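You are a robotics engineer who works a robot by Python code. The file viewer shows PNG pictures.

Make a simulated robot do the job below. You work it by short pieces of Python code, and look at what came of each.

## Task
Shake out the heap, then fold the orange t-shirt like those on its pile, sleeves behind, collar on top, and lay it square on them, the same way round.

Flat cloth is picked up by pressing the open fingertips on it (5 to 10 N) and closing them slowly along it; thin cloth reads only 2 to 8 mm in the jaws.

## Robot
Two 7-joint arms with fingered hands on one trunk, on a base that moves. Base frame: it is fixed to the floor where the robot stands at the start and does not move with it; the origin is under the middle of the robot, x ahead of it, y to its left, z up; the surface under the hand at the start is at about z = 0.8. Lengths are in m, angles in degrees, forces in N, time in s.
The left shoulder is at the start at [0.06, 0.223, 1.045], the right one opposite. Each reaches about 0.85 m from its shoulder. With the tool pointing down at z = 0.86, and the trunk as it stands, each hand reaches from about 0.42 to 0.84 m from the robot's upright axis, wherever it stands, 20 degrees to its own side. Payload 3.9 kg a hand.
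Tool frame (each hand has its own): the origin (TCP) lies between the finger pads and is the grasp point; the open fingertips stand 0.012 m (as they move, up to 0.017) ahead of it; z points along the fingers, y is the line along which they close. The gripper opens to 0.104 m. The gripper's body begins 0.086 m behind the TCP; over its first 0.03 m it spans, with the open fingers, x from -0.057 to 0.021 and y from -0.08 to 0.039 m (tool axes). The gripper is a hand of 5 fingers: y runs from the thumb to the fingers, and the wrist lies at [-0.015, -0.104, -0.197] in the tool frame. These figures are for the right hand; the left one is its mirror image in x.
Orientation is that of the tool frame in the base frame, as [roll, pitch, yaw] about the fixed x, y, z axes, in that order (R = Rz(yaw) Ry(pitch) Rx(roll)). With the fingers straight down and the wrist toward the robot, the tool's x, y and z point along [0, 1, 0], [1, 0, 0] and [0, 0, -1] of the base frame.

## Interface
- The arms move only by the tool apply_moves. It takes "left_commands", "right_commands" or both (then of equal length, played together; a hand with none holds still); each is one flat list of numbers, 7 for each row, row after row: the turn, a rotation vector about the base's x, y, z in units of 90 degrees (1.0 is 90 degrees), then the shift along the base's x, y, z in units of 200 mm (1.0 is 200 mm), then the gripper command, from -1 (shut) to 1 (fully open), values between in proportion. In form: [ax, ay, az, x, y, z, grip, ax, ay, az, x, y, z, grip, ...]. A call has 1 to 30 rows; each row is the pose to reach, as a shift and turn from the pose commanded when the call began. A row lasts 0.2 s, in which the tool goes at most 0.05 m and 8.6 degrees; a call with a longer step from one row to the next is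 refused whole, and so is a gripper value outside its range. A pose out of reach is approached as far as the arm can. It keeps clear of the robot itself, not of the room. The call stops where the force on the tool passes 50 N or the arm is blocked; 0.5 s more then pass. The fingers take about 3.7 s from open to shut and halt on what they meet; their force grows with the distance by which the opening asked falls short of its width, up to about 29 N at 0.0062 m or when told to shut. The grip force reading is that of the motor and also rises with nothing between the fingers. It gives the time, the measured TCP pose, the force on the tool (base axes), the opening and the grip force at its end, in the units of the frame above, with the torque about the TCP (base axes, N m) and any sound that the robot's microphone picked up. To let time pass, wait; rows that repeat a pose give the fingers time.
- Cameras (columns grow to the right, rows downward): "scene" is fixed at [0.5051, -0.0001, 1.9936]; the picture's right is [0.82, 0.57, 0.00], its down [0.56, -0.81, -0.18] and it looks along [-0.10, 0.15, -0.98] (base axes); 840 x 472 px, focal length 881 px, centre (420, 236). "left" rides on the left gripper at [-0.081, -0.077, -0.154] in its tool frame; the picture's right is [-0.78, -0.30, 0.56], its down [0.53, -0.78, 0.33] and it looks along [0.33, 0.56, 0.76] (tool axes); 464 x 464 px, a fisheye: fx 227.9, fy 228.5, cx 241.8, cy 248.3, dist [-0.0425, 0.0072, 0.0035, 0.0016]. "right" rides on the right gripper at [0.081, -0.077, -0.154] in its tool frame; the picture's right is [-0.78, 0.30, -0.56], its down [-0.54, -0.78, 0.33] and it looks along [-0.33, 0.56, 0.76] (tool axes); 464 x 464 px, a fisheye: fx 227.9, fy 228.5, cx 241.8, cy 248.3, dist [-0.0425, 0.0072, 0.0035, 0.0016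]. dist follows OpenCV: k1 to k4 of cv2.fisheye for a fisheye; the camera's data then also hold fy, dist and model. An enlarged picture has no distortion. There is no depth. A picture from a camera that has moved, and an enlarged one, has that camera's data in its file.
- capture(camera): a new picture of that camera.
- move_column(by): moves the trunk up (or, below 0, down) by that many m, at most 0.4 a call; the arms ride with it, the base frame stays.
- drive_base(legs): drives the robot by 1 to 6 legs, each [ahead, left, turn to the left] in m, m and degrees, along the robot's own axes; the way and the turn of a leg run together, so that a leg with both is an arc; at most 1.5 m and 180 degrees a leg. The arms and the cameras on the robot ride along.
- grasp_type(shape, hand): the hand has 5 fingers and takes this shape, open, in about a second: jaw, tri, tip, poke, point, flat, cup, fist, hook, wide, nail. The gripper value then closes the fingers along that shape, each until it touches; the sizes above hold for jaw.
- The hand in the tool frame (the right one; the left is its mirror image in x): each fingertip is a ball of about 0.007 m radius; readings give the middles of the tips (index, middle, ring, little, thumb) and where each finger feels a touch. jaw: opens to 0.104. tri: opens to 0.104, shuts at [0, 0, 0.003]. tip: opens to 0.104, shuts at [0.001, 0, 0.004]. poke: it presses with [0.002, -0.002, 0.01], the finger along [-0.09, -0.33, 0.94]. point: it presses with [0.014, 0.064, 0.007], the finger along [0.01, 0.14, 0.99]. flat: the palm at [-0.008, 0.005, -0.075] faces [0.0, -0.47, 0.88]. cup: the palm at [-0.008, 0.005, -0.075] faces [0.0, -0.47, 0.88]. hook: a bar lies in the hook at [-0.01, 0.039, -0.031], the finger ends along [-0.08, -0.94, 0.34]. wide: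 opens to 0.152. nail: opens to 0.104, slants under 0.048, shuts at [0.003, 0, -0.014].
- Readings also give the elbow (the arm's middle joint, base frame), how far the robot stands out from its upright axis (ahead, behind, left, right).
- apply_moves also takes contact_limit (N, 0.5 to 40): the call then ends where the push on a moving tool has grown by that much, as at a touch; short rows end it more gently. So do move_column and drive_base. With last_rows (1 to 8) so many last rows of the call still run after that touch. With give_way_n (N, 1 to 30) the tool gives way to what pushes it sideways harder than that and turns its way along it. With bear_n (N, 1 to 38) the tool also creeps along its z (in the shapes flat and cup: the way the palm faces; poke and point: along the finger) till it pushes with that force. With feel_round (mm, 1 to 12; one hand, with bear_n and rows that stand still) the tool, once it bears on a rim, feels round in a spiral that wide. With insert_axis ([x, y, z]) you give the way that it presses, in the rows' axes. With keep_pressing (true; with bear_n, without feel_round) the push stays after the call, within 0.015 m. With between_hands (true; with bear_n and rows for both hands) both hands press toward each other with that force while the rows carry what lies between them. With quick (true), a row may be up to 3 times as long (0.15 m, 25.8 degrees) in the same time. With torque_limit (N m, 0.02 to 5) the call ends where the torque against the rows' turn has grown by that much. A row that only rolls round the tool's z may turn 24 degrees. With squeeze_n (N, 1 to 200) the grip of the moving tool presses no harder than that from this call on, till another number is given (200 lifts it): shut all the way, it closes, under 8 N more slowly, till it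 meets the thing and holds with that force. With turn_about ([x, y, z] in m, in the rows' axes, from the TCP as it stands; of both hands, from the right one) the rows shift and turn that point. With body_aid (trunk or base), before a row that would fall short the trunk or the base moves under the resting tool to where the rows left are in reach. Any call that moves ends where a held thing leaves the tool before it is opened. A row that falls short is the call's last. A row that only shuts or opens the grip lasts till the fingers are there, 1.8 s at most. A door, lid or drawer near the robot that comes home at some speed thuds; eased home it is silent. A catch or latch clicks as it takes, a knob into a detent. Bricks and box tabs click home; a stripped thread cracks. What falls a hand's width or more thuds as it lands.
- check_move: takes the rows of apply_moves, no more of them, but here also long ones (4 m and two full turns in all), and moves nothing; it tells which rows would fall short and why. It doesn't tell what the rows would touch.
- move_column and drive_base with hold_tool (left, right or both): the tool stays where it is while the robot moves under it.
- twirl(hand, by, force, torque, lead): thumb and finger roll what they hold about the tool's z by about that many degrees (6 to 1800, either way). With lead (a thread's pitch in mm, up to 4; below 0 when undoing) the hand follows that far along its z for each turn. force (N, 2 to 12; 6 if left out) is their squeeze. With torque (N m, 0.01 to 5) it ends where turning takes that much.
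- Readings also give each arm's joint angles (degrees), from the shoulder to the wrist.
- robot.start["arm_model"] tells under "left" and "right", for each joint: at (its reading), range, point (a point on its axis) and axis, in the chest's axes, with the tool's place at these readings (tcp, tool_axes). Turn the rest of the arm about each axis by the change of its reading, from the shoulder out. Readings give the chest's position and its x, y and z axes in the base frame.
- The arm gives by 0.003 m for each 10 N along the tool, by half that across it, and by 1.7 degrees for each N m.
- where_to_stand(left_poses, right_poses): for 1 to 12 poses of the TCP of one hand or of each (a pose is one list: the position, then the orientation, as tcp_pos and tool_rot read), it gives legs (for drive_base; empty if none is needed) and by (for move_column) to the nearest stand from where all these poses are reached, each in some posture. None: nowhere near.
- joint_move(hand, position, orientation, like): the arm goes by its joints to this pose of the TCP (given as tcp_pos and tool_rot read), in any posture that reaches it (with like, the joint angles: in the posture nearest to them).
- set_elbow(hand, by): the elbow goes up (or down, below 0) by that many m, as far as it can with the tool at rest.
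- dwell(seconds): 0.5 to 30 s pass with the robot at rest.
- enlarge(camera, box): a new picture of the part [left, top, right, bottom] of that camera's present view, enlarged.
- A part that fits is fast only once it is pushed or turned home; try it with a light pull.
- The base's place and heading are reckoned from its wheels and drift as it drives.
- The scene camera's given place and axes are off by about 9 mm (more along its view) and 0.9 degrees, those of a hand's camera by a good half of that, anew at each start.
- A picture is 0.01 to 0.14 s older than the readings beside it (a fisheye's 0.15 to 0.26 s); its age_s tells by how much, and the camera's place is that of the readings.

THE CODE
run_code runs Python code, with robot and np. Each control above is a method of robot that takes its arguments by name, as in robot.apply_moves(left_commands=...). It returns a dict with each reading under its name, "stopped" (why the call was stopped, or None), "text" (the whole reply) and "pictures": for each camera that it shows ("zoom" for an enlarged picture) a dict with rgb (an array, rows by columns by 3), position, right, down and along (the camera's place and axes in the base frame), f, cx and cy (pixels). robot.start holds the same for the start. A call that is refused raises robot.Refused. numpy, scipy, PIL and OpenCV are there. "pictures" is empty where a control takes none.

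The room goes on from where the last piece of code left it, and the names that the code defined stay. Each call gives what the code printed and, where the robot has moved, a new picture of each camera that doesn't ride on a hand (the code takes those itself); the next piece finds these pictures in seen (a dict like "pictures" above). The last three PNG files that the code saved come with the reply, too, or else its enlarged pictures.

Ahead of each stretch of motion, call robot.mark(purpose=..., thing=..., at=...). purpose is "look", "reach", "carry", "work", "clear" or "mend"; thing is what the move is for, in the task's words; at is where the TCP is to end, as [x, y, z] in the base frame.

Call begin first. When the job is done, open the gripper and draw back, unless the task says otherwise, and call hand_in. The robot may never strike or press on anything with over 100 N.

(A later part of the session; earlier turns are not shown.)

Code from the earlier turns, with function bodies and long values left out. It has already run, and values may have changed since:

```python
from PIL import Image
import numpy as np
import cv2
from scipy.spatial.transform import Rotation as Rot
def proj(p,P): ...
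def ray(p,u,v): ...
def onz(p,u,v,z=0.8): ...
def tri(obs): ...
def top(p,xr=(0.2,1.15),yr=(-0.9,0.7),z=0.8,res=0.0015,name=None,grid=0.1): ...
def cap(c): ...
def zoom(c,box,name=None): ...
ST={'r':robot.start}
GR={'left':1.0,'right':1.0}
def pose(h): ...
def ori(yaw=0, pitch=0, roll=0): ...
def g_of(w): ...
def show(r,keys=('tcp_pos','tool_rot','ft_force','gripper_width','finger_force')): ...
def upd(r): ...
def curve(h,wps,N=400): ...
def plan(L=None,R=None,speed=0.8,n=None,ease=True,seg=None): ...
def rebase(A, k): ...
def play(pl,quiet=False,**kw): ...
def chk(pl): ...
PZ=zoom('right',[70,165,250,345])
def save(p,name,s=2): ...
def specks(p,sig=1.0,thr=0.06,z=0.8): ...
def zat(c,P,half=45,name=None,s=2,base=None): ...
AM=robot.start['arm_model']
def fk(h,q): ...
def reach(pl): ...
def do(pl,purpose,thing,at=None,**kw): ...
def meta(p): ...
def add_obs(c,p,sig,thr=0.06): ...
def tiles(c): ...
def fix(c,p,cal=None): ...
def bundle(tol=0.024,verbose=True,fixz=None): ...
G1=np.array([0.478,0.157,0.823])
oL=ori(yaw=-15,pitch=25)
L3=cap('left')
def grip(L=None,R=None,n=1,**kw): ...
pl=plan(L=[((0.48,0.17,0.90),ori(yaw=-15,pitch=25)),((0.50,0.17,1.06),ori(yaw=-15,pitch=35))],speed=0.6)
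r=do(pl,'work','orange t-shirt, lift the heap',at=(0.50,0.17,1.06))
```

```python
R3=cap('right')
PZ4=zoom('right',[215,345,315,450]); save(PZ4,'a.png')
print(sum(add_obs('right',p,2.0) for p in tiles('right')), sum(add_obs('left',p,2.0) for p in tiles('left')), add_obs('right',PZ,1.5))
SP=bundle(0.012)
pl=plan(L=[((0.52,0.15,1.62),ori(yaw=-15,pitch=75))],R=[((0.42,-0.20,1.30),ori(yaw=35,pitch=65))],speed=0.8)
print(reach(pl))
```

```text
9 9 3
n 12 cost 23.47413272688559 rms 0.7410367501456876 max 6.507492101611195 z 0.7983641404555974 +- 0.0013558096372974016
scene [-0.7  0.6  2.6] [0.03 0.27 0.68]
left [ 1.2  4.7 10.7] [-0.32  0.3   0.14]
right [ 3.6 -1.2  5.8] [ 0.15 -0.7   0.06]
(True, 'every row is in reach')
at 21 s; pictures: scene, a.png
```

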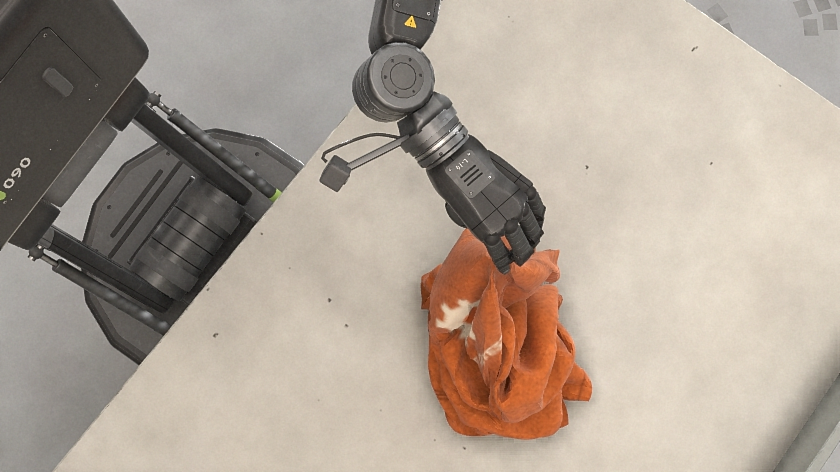

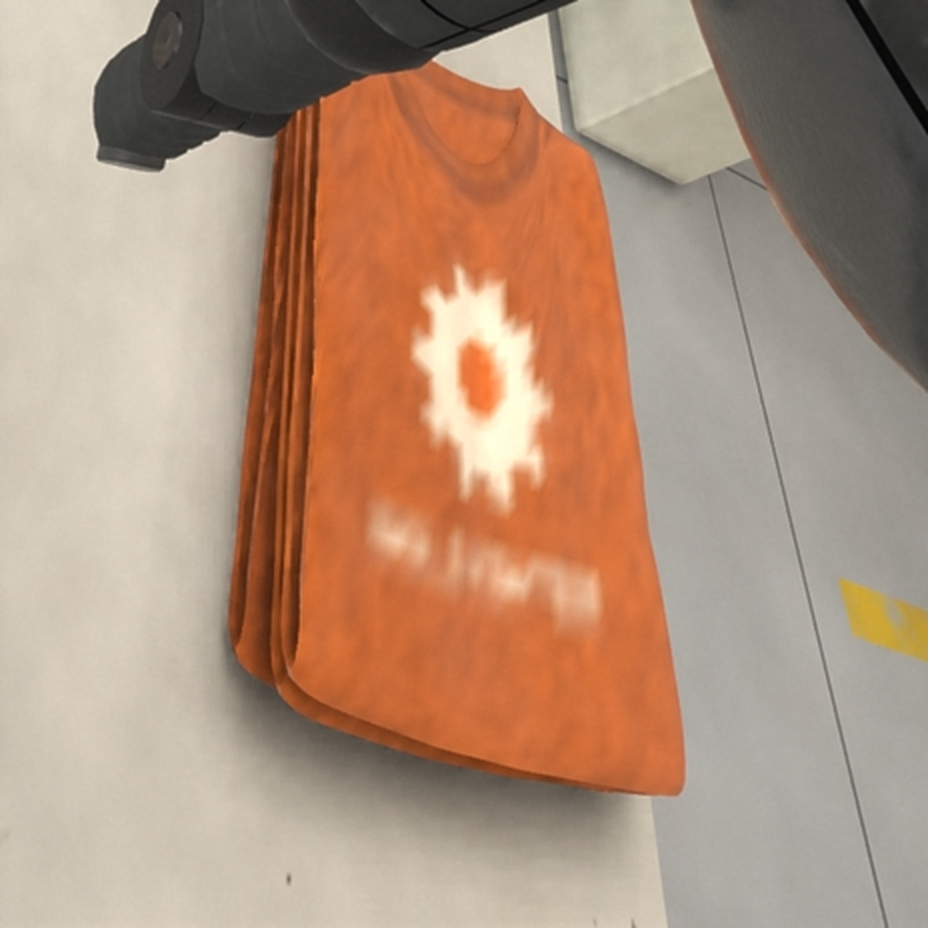

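```python
for nm,a,b in [('gear',(588,433),(482,377)),('collar tip R',(528,167),(520,88)),('tooth',(613,533),(507,512)),('speck',(586,880),(289,879)),('scoop',(480,262),(478,164))]:
    print(nm,*tri([(fix('right',PZ),a[0]/2,a[1]/2),(fix('right',PZ4),b[0]/2,b[1]/2)]), tri([(PZ,a[0]/2,a[1]/2),(PZ4,b[0]/2,b[1]/2)])[0])
r=do(pl,'work','orange t-shirt, lift the heap',at=(0.52,0.15,1.62))
save(cap('left'),'a.png'); R4=cap('right'); save(R4,'b.png')
```

```text
gear [ 0.45493904 -0.83878197  0.85954104] [0.00029463924767302285, 0.000294639247673052] [ 0.43777628 -0.81179849  0.89310831]
collar tip R [ 0.6611262  -0.93461377  0.83843667] [0.00046050171015531594, 0.00046050171015548215] [ 0.63427285 -0.90944312  0.86761314]
tooth [ 0.37532679 -0.75718654  0.94793847] [0.0014166284568537333, 0.0014166284568536967] [ 0.36514966 -0.73770203  0.97148589]
speck [ 0.26798514 -0.74498854  0.79862137] [0.0005647376521056521, 0.0005647376521056677] [ 0.26314666 -0.73849697  0.81008582]
scoop [ 0.56252424 -0.83047407  0.8797576 ] [0.0030921921088464463, 0.0030921921088462975] [ 0.54018385 -0.80778402  0.90849044]
t 26.9 stopped: None
  left tcp_pos=[0.5204, 0.1503, 1.6194] tool_rot=[105.2, 0.1, 75.1] ft_force=[0.3, -0.1, -2.1] gripper_width=0.0 finger_force=29.0
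  right tcp_pos=[0.4197, -0.1997, 1.2999] tool_rot=[115.1, -0.3, 124.7] ft_force=[0.2, -0.3, -0.1] gripper_width=0.1038 finger_force=0.0
at 27 s; pictures: scene, a.png, b.png
```

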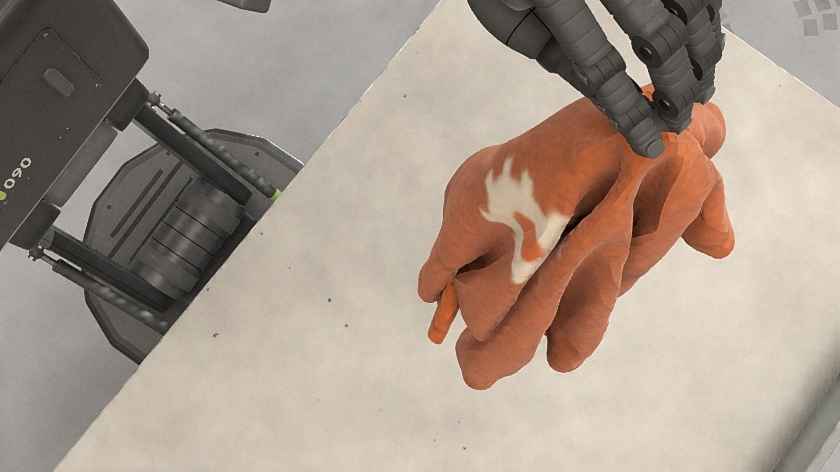

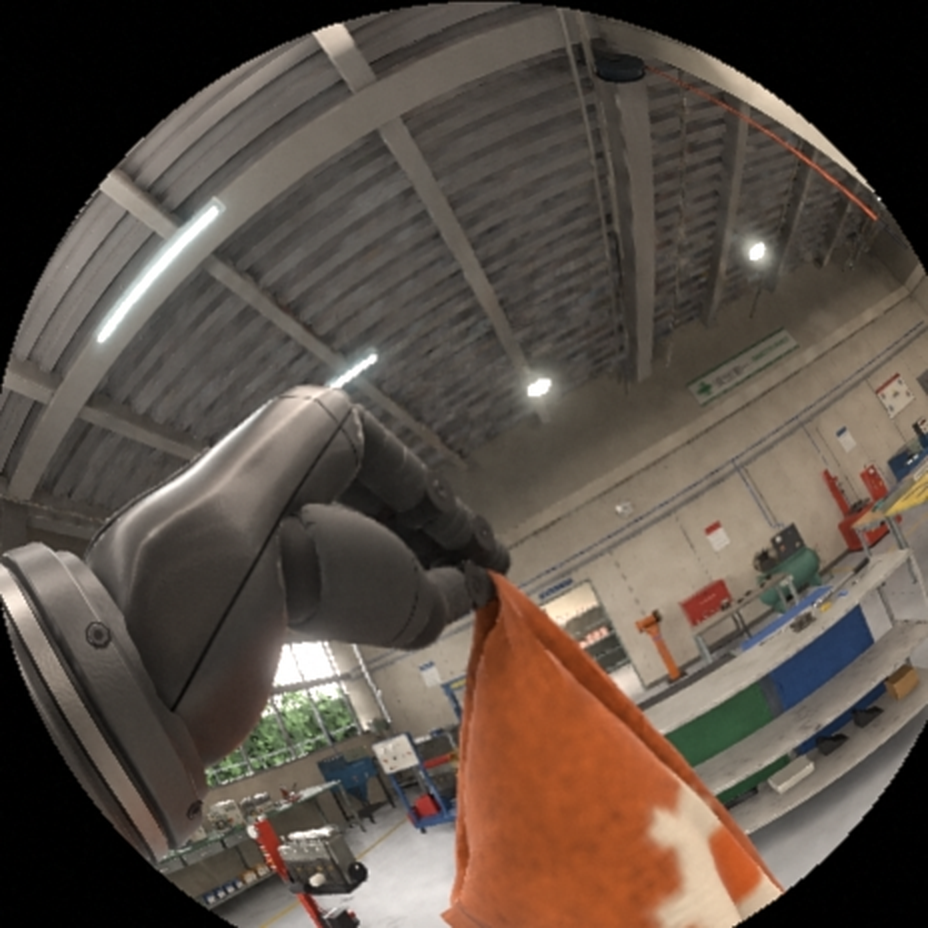

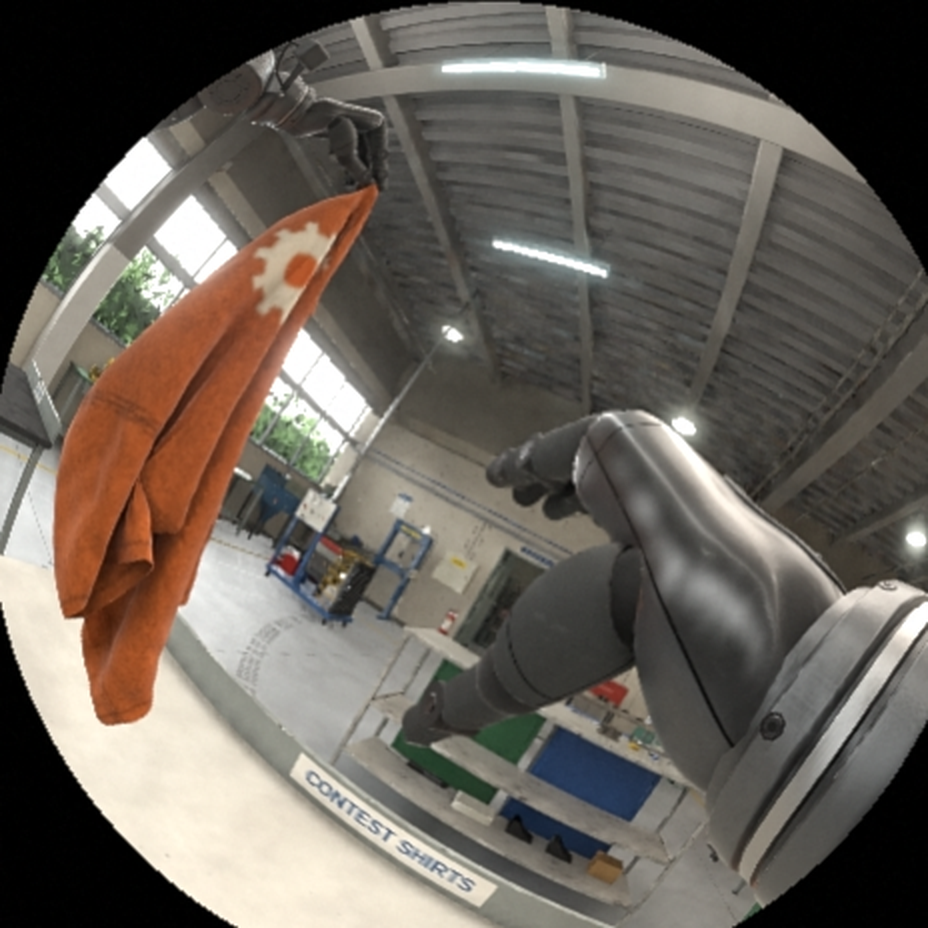

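```python
def virt(c,target,fov=50,size=(900,900),up=(0,0,1),pics=None,name=None,nt=2):
    """upright pinhole view built from enlarged tiles of camera c (calibrated)"""
    base=cap(c) if pics is None else pics[0]
    b=fix(c,base); pos=b['position']; al=np.array(target,float)-pos; al/=np.linalg.norm(al)
    ri=np.cross(al,up); ri/=np.linalg.norm(ri); dn=np.cross(al,ri)
    W,H=size; f=max(W,H)/2/np.tan(np.radians(fov/2))
    V=dict(position=pos,right=ri,down=dn,along=al,f=f,cx=W/2,cy=H/2)
    uu,vv=np.meshgrid(np.arange(W)+.5,np.arange(H)+.5)
    P=pos+al+ri*((uu-W/2)/f)[...,None]+dn*((vv-H/2)/f)[...,None]
    V['rgb']=mosaic(c,P,base,pics,nt)
    if name: Image.fromarray(V['rgb']).save(name)
    return V
def mosaic(c,P,base,pics=None,nt=2,fx=None):
    fx=fx or fix
    b=fx(c,base); H,W=P.shape[:2]
    def rm(p):
        uv=(proj(p,P)-0.5).astype(np.float32); h,w=p['rgb'].shape[:2]
        m=np.minimum(np.minimum(uv[...,0]-1,w-2-uv[...,0]),np.minimum(uv[...,1]-1,h-2-uv[...,1]))
        return cv2.remap(np.ascontiguousarray(p['rgb']),uv[...,0],uv[...,1],cv2.INTER_CUBIC).astype(np.float32),m
    im,m0=rm(b); uvb=proj(b,P); h,w=base['rgb'].shape[:2]
    if pics is None:
        pics=[base]
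        for i in range(nt):
            for j in range(nt):
                q=uvb[i*H//nt:(i+1)*H//nt,j*W//nt:(j+1)*W//nt].reshape(-1,2)
                q=q[(q[:,0]>-30)&(q[:,0]<w+30)&(q[:,1]>-30)&(q[:,1]<h+30)]
                if len(q)<50: continue
                lo=np.clip(q.min(0)-3,0,[w,h]); hi=np.clip(q.max(0)+3,0,[w,h])
                if (hi-lo).min()<12: continue
                try: pics.append(zoom(c,[lo[0],lo[1],hi[0],hi[1]]))
                except robot.Refused as e: pass
    acc=im*1e-3; ws=np.full((H,W),1e-3,np.float32)
    for p in pics[1:]:
        a,m=rm(fx(c,p)); wt=np.clip(m/25,0,1)*(p['f']/base['f'])**2
        ok=(m>2)&(m0>0)&(im.mean(2)>20)
        if ok.sum()>100: a=a*np.median(im[ok].mean(1)/np.maximum(a[ok].mean(1),1))
        acc+=a*wt[...,None]; ws+=wt
    mosaic.last=pics
    return np.clip(acc/ws[...,None],0,255).astype(np.uint8)
VR=virt('right',(0.5,0.13,1.25),fov=100,size=(700,1100),name='a.png',nt=3)
VL=virt('left',(0.48,0.13,1.35),fov=80,name='b.png')
VS=zoom('scene',[380,60,780,400]); save(VS,'c.png',1.5)
```

```text
at 29 s; pictures: a.png, b.png, c.png
```

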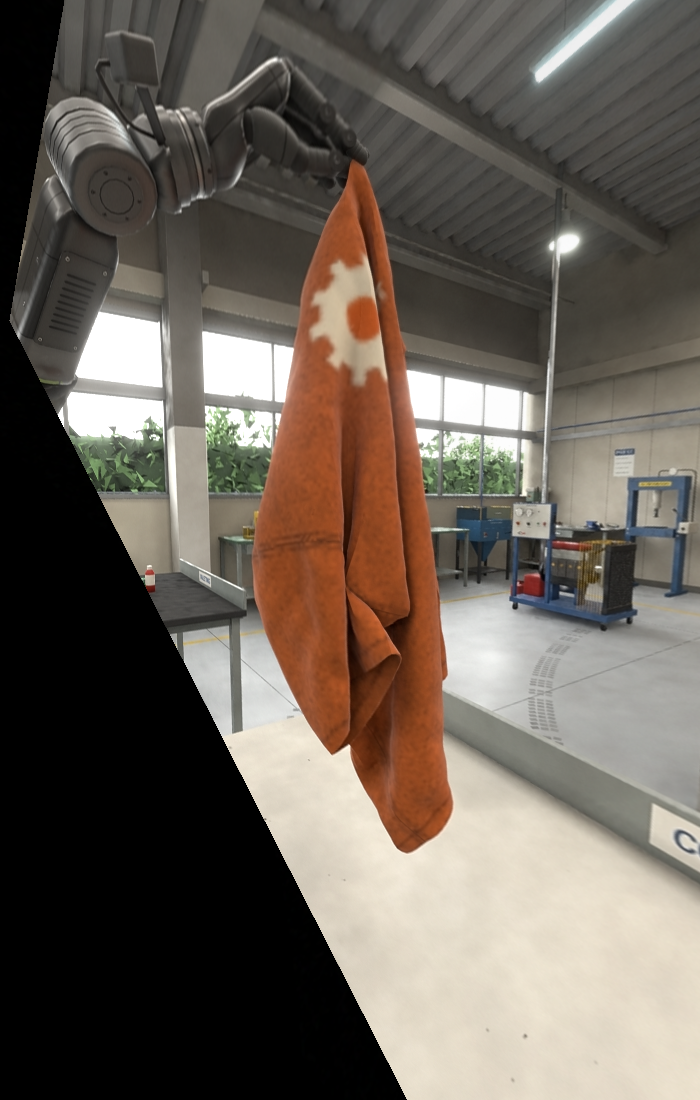

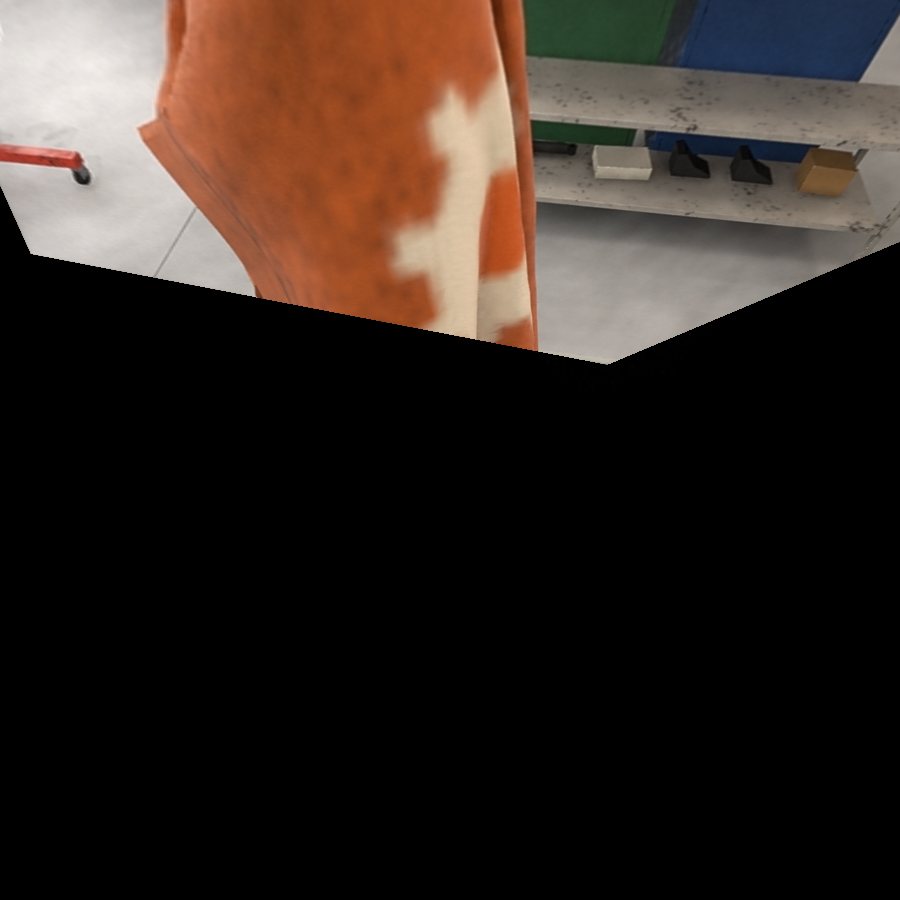

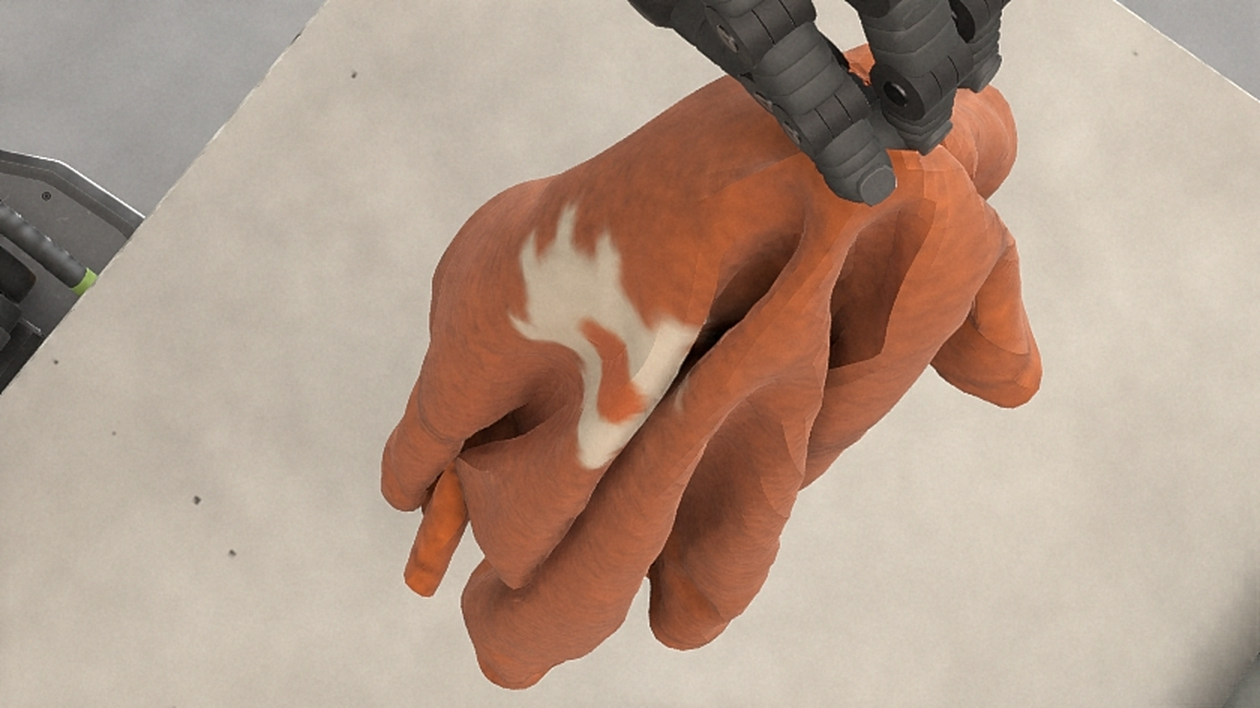

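```python
def epi(A,pts,B,name,s=1.0,rng=(0.2,0.8)):
    im=cv2.resize(np.ascontiguousarray(B['rgb']),None,fx=s,fy=s,interpolation=cv2.INTER_CUBIC)
    cols=[(0,0,255),(0,160,0),(255,0,255),(0,200,200),(0,0,0),(255,255,0),(120,0,200)]
    for k,(u,v) in enumerate(pts):
        d=ray(A,u,v); ts=np.arange(rng[0],rng[1],0.02); P=A['position']+ts[:,None]*d
        uv=proj(B,P)*s
        for t,q in zip(ts,uv):
            if abs(q).max()<5000:
                cv2.circle(im,(int(q[0]),int(q[1])),2,cols[k%7],-1)
                if round(t*100)%10==0: cv2.putText(im,f'{k}:{t:.1f}',(int(q[0])+4,int(q[1])),0,0.45,cols[k%7],1)
    Image.fromarray(im).save(name)
VS=zoom('scene',[380,60,780,400])
VR2=virt('right',(0.45,0.11,1.25),fov=70,size=(800,1100),name='b.png',nt=3)
epi(VR,[(253,553),(345,540),(333,755),(408,852),(400,655),(410,615),(362,318)],fix('scene',VS),'a.png',1.5)
print(VR['position'])
d=ray(VL,140,128); print([np.round(VL['position']+t*d,3) for t in (0.16,0.18,0.2,0.22,0.24)])
```

```text
[ 0.23815515 -0.23288536  1.29979077]
[array([0.466, 0.2  , 1.513]), array([0.481, 0.21 , 1.505]), array([0.495, 0.221, 1.496]), array([0.51 , 0.231, 1.487]), array([0.525, 0.241, 1.478])]
at 29 s; pictures: b.png, a.png
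```

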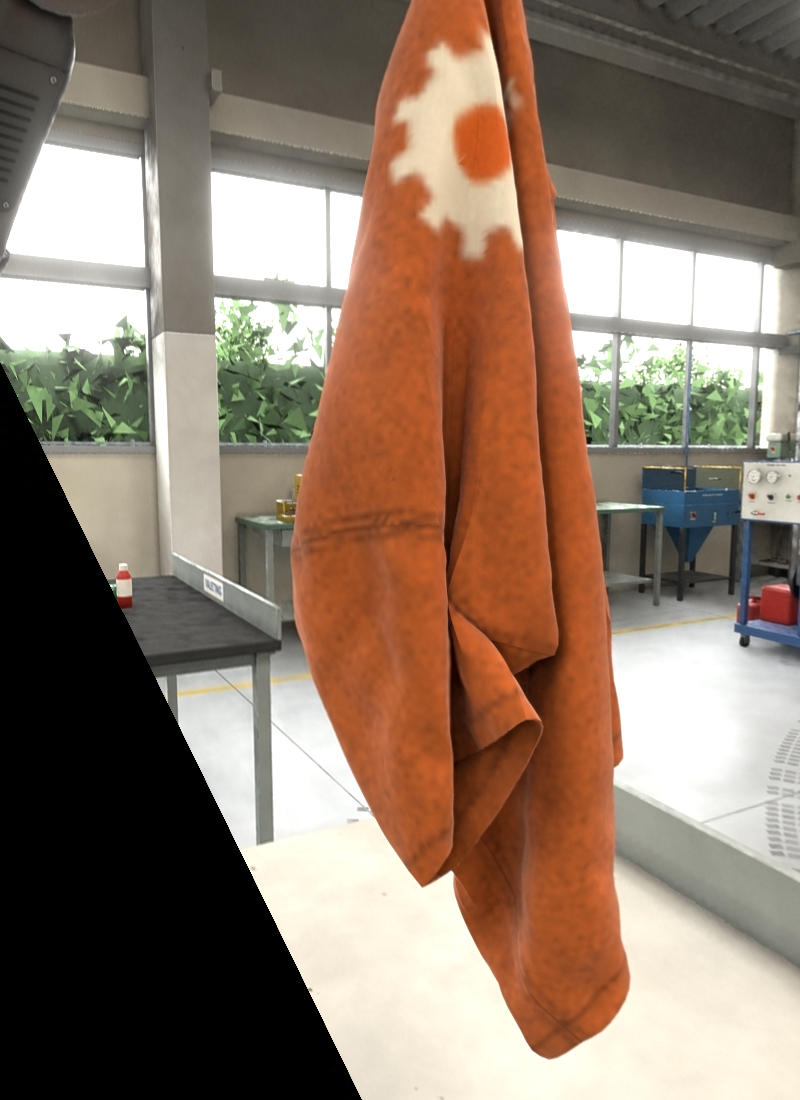

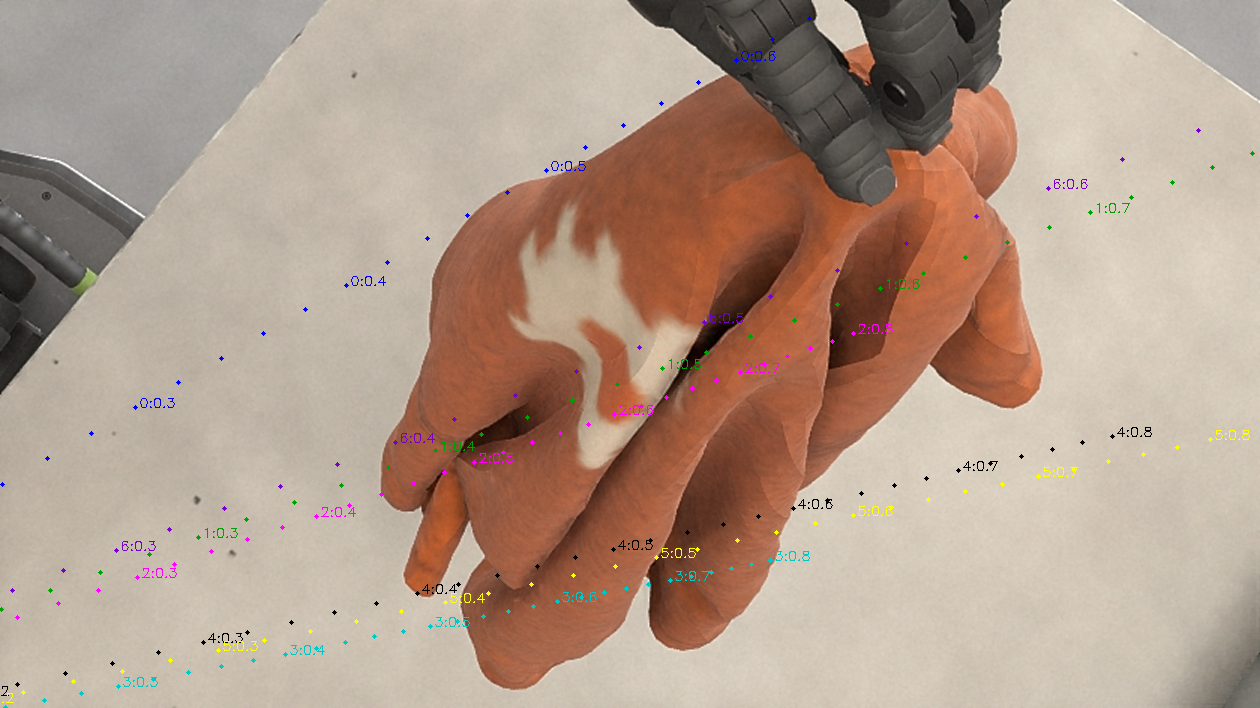

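```python
for (u,v),t in [((253,553),0.47),((345,540),0.41),((333,755),0.45),((400,655),0.405),((362,318),0.47)]:
    print(np.round(VR['position']+t*ray(VR,u,v),3))
def hs(head,dip=0,h='right'):
    # handshake: tool z at heading, dipped; index on top
    return Rot.from_euler('z',head,degrees=True)*Rot.from_euler('y',dip,degrees=True)*Rot.from_euler('x',90 if h=='right' else -90,degrees=True)*ori(pitch=90)
print(np.round(hs(0).as_matrix(),2))
for yaw in (50,70,90):
  for p in [(0.55,0.22,1.60),(0.58,0.15,1.58)]:
    print(yaw,p,reach(plan(L=[(p,ori(yaw=yaw,pitch=70))])))
for hd in (0,20,40):
    print(hd,reach(plan(R=[((0.42,-0.03,1.24),hs(hd,15))])))
```

```text
[0.427 0.194 1.246]
[0.473 0.101 1.263]
[0.453 0.091 1.073]
[0.495 0.051 1.168]
[0.505 0.118 1.463]
[[ 0.  0.  1.]
 [ 0. -1.  0.]
 [ 1.  0.  0.]]
50 (0.55, 0.22, 1.6) (True, 'every row is in reach')
50 (0.58, 0.15, 1.58) (True, 'every row is in reach')
70 (0.55, 0.22, 1.6) (True, 'every row is in reach')
70 (0.58, 0.15, 1.58) (True, 'every row is in reach')
90 (0.55, 0.22, 1.6) (False, 'left hand would fall short: row 14, 15 (row 14: the arm is stretched; short by 0.003 m and 3.0 degrees; no clear posture reaches the last pose from here; it does with the base 0.1 m ahead and 0.0 to the left; it does with the tool turned by [21.0, -7.0, -20.0] degrees about the base axes; with body_aid the robot looks for a place from which the rows are in reach)')
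90 (0.58, 0.15, 1.58) (False, 'left hand would fall short: row 13, 14, 15 (row 13: the arm is stretched; short by 0.006 m and 9.0 degrees; no clear posture reaches the last pose from here; it does with the base 0.2 m ahead and 0.0 to the left; with body_aid the robot looks for a place from which the rows are in reach)')
0 (False, 'right hand would fall short: row 3, 4, 5, 6, 7, 8, 9, 10, 11, 12, 13, 14, 15 (row 3: joint 4 at its end (1 is at the shoulder); short by 0.01 m and 6.0 degrees; the last pose is in reach with the trunk moved by -0.05 m; with body_aid the robot looks for a place from which the rows are in reach)')
20 (False, 'right hand would fall short: row 3, 4, 5, 6, 7, 8, 9, 10, 11, 12, 13, 14 (row 3: joint 4 at its end (1 is at the shoulder); short by 0.008 m and 4.0 degrees; another posture of the arm reaches the last pose; with body_aid the robot looks for a place from which the rows are in reach)')
40 (False, 'right hand would fall short: row 4, 5, 6, 7, 8, 9, 10, 11, 12, 13 (row 4: joint 4 at its end (1 is at the shoulder); short by 0.018 m and 8.0 degrees; another posture of the arm reaches the last pose; with body_aid the robot looks for a place from which the rows are in reach)')
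at 29 s; pictures: scene
```

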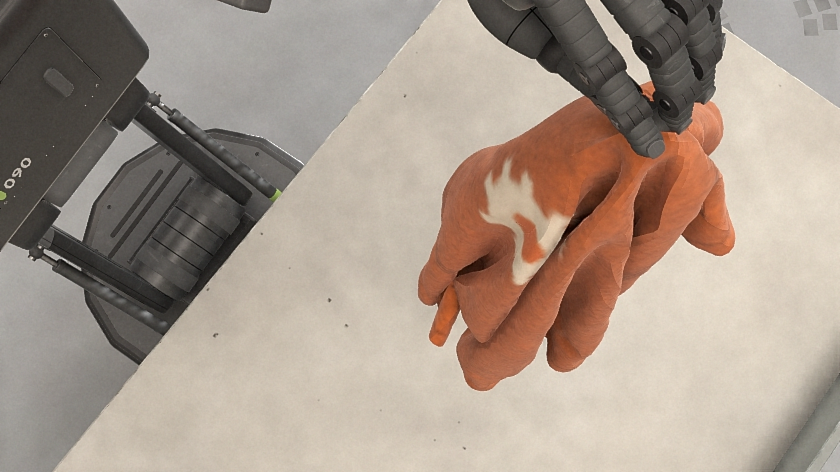

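```python
for L in [[((0.58,0.16,1.61),ori(yaw=22,pitch=72)),((0.60,0.17,1.60),ori(yaw=60,pitch=70))]]:
  for R in [[((0.48,-0.17,1.27),ori(yaw=35,pitch=70)*Rot.from_euler('z',45,degrees=True)),((0.46,-0.06,1.24),hs(35,15))],
            [((0.50,-0.17,1.27),ori(yaw=35,pitch=70)*Rot.from_euler('z',-45,degrees=True)),((0.46,-0.06,1.24),hs(35,15))],
            [((0.50,-0.17,1.27),ori(yaw=35,pitch=70)*Rot.from_euler('z',45,degrees=True)),((0.48,-0.06,1.24),hs(25,15))]]:
    print([np.round(np.degrees((R[0][1]*x.inv()).magnitude())) for x in (pose('right')[1],R[1][1])])
    pl=plan(L=L,R=R); print(len(pl['left']),reach(pl))
```

```text
[np.float64(45.0), np.float64(45.0)]
14 (False, 'right hand would fall short: row 8, 9, 10, 11, 12, 13, 14 (row 8: joint 5 at its end (1 is at the shoulder); short by 0.012 m and 8.0 degrees; another posture of the arm reaches the last pose; with body_aid the robot looks for a place from which the rows are in reach)')
[np.float64(46.0), np.float64(135.0)]
54 (False, "right hand would fall short: row 26, 27, 28, 29, 30 (row 26: the arm would meet the robot's body; short by 0.008 m and 13.0 degrees; another posture of the arm reaches the last pose; with body_aid the robot looks for a place from which the rows are in reach)")
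[np.float64(45.0), np.float64(49.0)]
14 (False, 'right hand would fall short: row 8, 9, 10, 11, 12, 13, 14 (row 8: joint 5 at its end (1 is at the shoulder); short by 0.015 m and 10.0 degrees; another posture of the arm reaches the last pose; with body_aid the robot looks for a place from which the rows are in reach)')
at 29 s; pictures: scene
```

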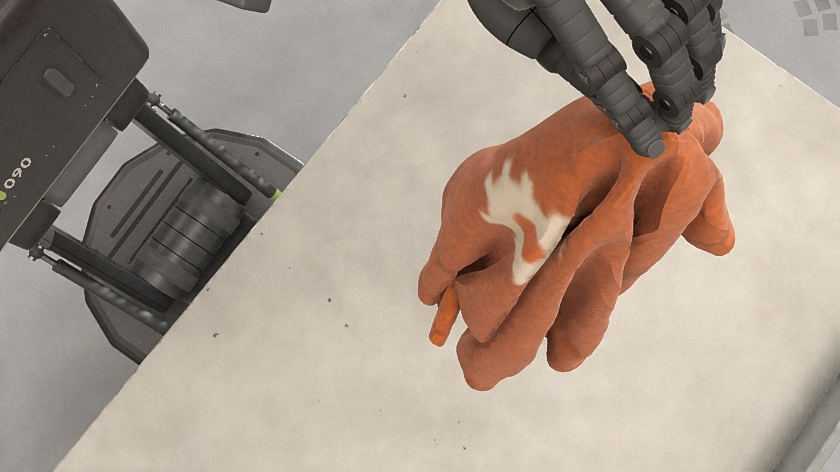

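```python
def chest():
    r=ST['r']; return np.array(r['chest position']),np.array(r['chest axes']).T
def ik(h,p,R,q0,ch=None,it=60,wj=0.02):
    cp,C=ch or chest(); pt=C.T@(np.array(p)-cp); Rt=C.T@R.as_matrix()
    rg=np.array(AM[h]['range']); q=np.array(q0,float); mid=rg.mean(1); half=(rg[:,1]-rg[:,0])/2
    for k in range(it):
        x,Rm,pts,ax=fk(h,q); e=np.r_[pt-x,0.25*Rot.from_matrix(Rt@Rm.T).as_rotvec()]
        J=np.vstack([np.cross(ax,x-pts).T,0.25*ax.T]); Jp=J.T@np.linalg.inv(J@J.T+1e-4*np.eye(6))
        s=(q-mid)/half; g=-np.sign(s)*np.abs(s)**7*wj*(k<it-10)
        dq=Jp@e+(np.eye(7)-Jp@J)@g*5
        dq*=min(1,0.3/max(np.abs(dq).max(),1e-9)); q=np.clip(q+np.degrees(dq),rg[:,0]+1,rg[:,1]-1)
    x,Rm,pts,ax=fk(h,q)
    return q,np.linalg.norm(pt-x),np.degrees(Rot.from_matrix(Rt@Rm.T).magnitude()),C@pts[3]+cp
def postures(h,p,R,ch=None,n=16):
    rg=np.array(AM[h]['range']); rs=np.random.RandomState(0); out=[]
    for i in range(n):
        q,e,a,el=ik(h,p,R,rg[:,0]+(0.2+0.6*rs.rand(7))*(rg[:,1]-rg[:,0]),ch)
        if e<0.003 and a<1: out.append((q,el))
    return out
r=ST['r']; print(r['right_joint angles'],r['right_elbow'],r['left_joint angles'],r['left_elbow'])
for q,el in postures('right',(0.46,-0.06,1.24),hs(35,15),n=10): print(np.round(q),np.round(el,2))
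for hd,dip,roll in [(45,15,0),(55,15,0),(45,35,0),(35,45,0),(55,35,0),(40,30,-30),(30,30,-35),(50,20,-25)]:
    o=hs(hd,dip)*Rot.from_euler('z',roll,degrees=True)
    print(hd,dip,roll,reach(plan(R=[((0.47,-0.06,1.25),o)]))[1][:130])
```

```text
[17.4, 53.5, 9.4, 138.3, -120.1, 35.0, -162.0] [0.087, -0.488, 1.079] [117.4, 44.1, -63.9, 100.0, 34.5, -51.6, 58.7] [0.227, 0.438, 1.378]
[ 115.   30. -109.  137. -153.   99.   14.] [ 0.28 -0.37  1.38]
[  59.   22.  -56.  137.   -5. -110.  138.] [ 0.28 -0.33  1.11]
[ 30. -11. -29. 137. 149.  95. -88.] [ 0.18 -0.15  0.99]
[ 32.  -7. -31. 137. -30. -97.  96.] [ 0.19 -0.17  0.99]
[ 135.   20. -128.  137.   35.  -88. -148.] [ 0.24 -0.32  1.47]
[ 32.  -7. -31. 137. -29. -97.  97.] [ 0.2  -0.17  0.99]
[ 32.  -7. -31. 137. -30. -97.  96.] [ 0.19 -0.17  0.99]
[ 133.   21. -126.  137.   34.  -89. -150.] [ 0.25 -0.33  1.46]
[ 32.  -7. -31. 137. -30. -97.  96.] [ 0.19 -0.17  0.99]
[ 117.   29. -111.  137. -152.   98.   15.] [ 0.28 -0.37  1.38]
45 15 0 right hand would fall short: row 6, 7, 8, 9, 10, 11, 12, 13 (row 6: joint 4 at its end (1 is at the shoulder); short by 0.007 m an
55 15 0 every row is in reach
45 35 0 right hand would fall short: row 5, 6 (row 5: joint 4 at its end (1 is at the shoulder); short by 0.014 m and 8.0 degrees; another
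35 45 0 right hand would fall short: row 4, 5, 6, 7, 8, 9, 10, 11, 12 (row 4: joint 4 at its end (1 is at the shoulder); short by 0.012 m 
55 35 0 every row is in reach
40 30 -30 right hand would fall short: row 6, 7, 8, 9, 10 (row 6: joint 4, 5 at its end (1 is at the shoulder); short by 0.008 m and 3.0 deg
30 30 -35 right hand would fall short: row 4, 5, 6, 7, 8, 9, 10 (row 4: joint 4 at its end (1 is at the shoulder); short by 0.01 m and 4.0 d
50 20 -25 right hand would fall short: row 8, 9, 10 (row 8: joint 5 at its end (1 is at the shoulder); short by 0.018 m and 7.0 degrees; ano
at 29 s; pictures: scene
```

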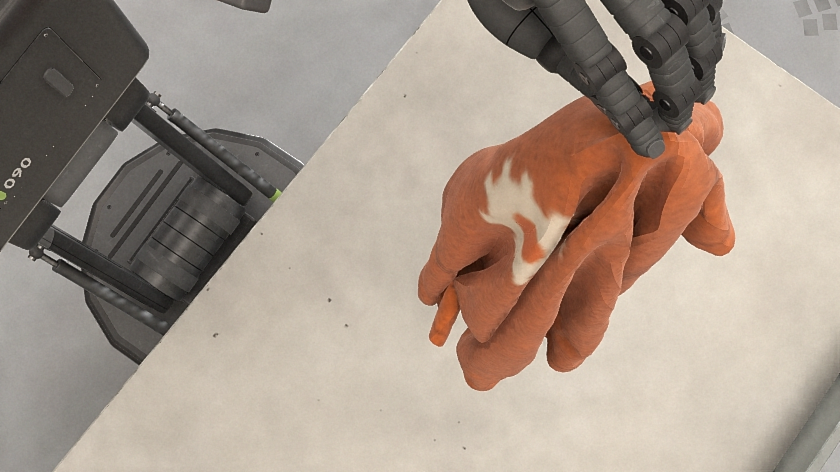

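```python
pl=plan(L=[((0.60,0.15,1.60),ori(yaw=62,pitch=70))],speed=0.7)
r=do(pl,'work','orange t-shirt, turn the other shoulder to the right hand')
import time
time.sleep(2.5)
VR=virt('right',(0.55,0.10,1.28),fov=75,size=(800,1100),name='a.png',nt=3)
VS=zoom('scene',[440,100,840,470]); save(VS,'c.png',1.5)
print(r['left_joint angles'],r['left_elbow'])
```

```text
t 32.3 stopped: None
  left tcp_pos=[0.6, 0.1495, 1.6] tool_rot=[110.0, -0.1, 152.0] ft_force=[-0.2, 0.2, -1.2] gripper_width=0.0 finger_force=29.2
  right tcp_pos=[0.42, -0.2006, 1.2996] tool_rot=[115.1, -0.3, 124.7] ft_force=[0.3, -0.2, 0.1] gripper_width=0.1038 finger_force=0.1
[123.8, -11.5, -89.8, 27.3, 0.2, -96.4, 60.7] [0.275, 0.138, 1.433]
at 34 s; pictures: scene, a.png, c.png
```

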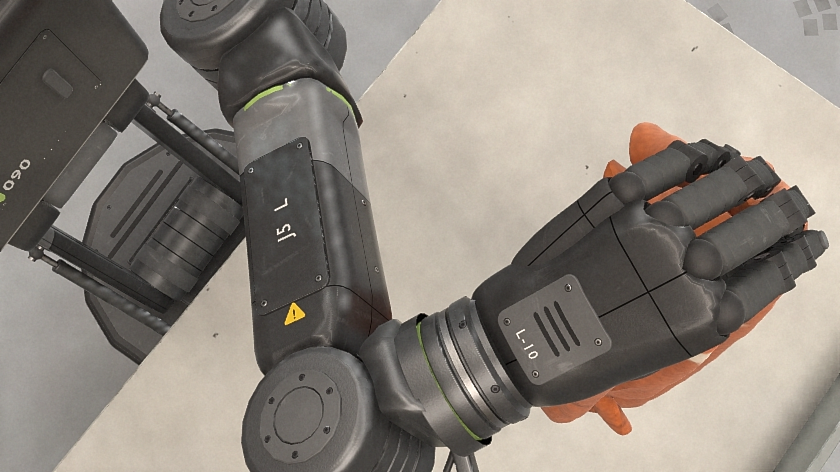

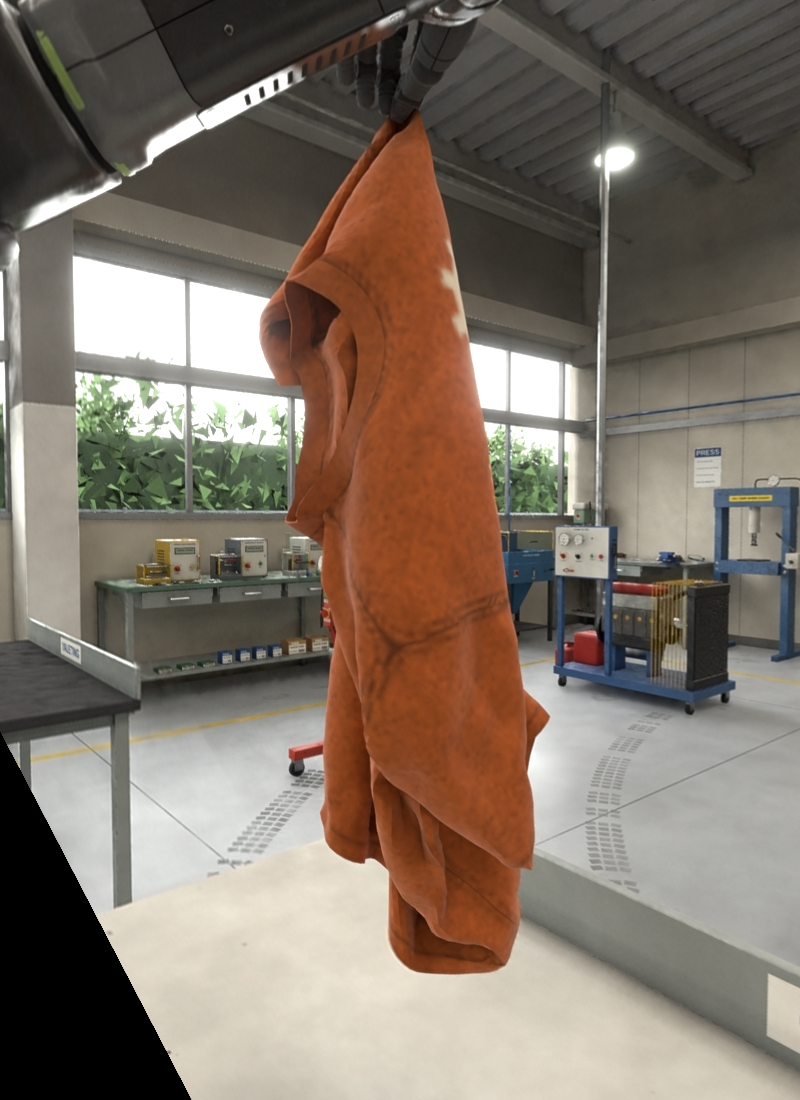

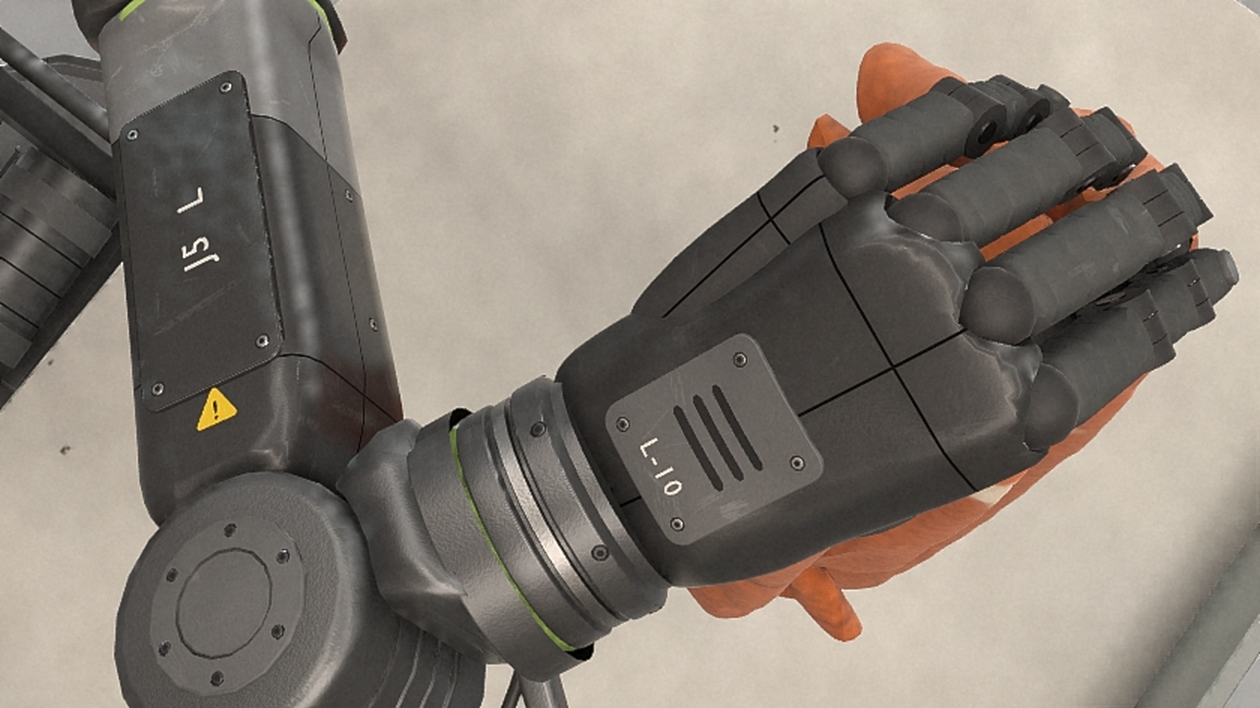

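```python
d=ray(VR,395,648); print([np.round(VR['position']+t*d,3) for t in (0.38,0.42,0.46)])
oR=hs(48,15); est=VR['position']+0.43*d
preR=est-oR.apply([0,0,1])*0.11; print(preR)
q,e,a,el=ik('right',preR,oR,[40,40,-20,120,0,-60,90]); print(np.round(q),e,a,el)
for q_,el in postures('right',preR,oR,n=8): print(np.round(q_),np.round(el,2))
VRa=VR
```

```text
[array([0.492, 0.041, 1.232]), array([0.518, 0.07 , 1.225]), array([0.545, 0.099, 1.218])]
[ 0.45396348 -0.00136423  1.25160134]
[ 41.  -0. -37. 134. -13. -98. 106.] 1.7414193928361106e-16 3.522825318339088e-14 [ 0.23550213 -0.21285363  1.01802566]
[ 105.   30.  -97.  134. -158.   91.   -0.] [ 0.3  -0.37  1.33]
[ 32. -14. -30. 134. 160.  93. -90.] [ 0.19 -0.14  1.  ]
[ 37.  -6. -34. 134. -16. -96.  99.] [ 0.22 -0.18  1.01]
[ 137.   18. -127.  134.   30.  -76. -150.] [ 0.24 -0.31  1.48]
[ 37.  -5. -34. 134. -16. -96. 100.] [ 0.22 -0.19  1.01]
[ 37.  -6. -34. 134. -16. -96.  99.] [ 0.22 -0.18  1.01]
[ 135.   19. -126.  134.   30.  -77. -151.] [ 0.24 -0.32  1.47]
at 34 s; pictures: none, as the robot has not moved
```

```python
preR=np.array([0.458,-0.005,1.252])
robot.mark(purpose='reach',thing='orange t-shirt, right shoulder',at=[0.53,0.08,1.225])
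r=upd(robot.joint_move(hand='right',position=[float(x) for x in preR],orientation=[float(x) for x in oR.as_euler('xyz',degrees=True)],like=[45,5,-40,134,-11,-99,110]))
show(r); print(r['right_joint angles'],r['right_elbow'])
VRb=virt('right',est,fov=70,size=(900,900),name='a.png',nt=2)
save(cap('right'),'b.png')
```

```text
t 42.0 stopped: None
  left tcp_pos=[0.5996, 0.1494, 1.5999] tool_rot=[110.0, -0.1, 152.0] ft_force=[0.0, 0.3, -1.3] gripper_width=0.0 finger_force=28.7
  right tcp_pos=[0.4578, -0.005, 1.2521] tool_rot=[-179.6, -75.2, 47.5] ft_force=[0.3, -0.1, 0.0] gripper_width=0.1038 finger_force=0.0
[89.7, 31.0, -82.0, 134.9, 16.6, -95.2, 166.1] [0.302, -0.375, 1.257]
at 42 s; pictures: scene, a.png, b.png
```

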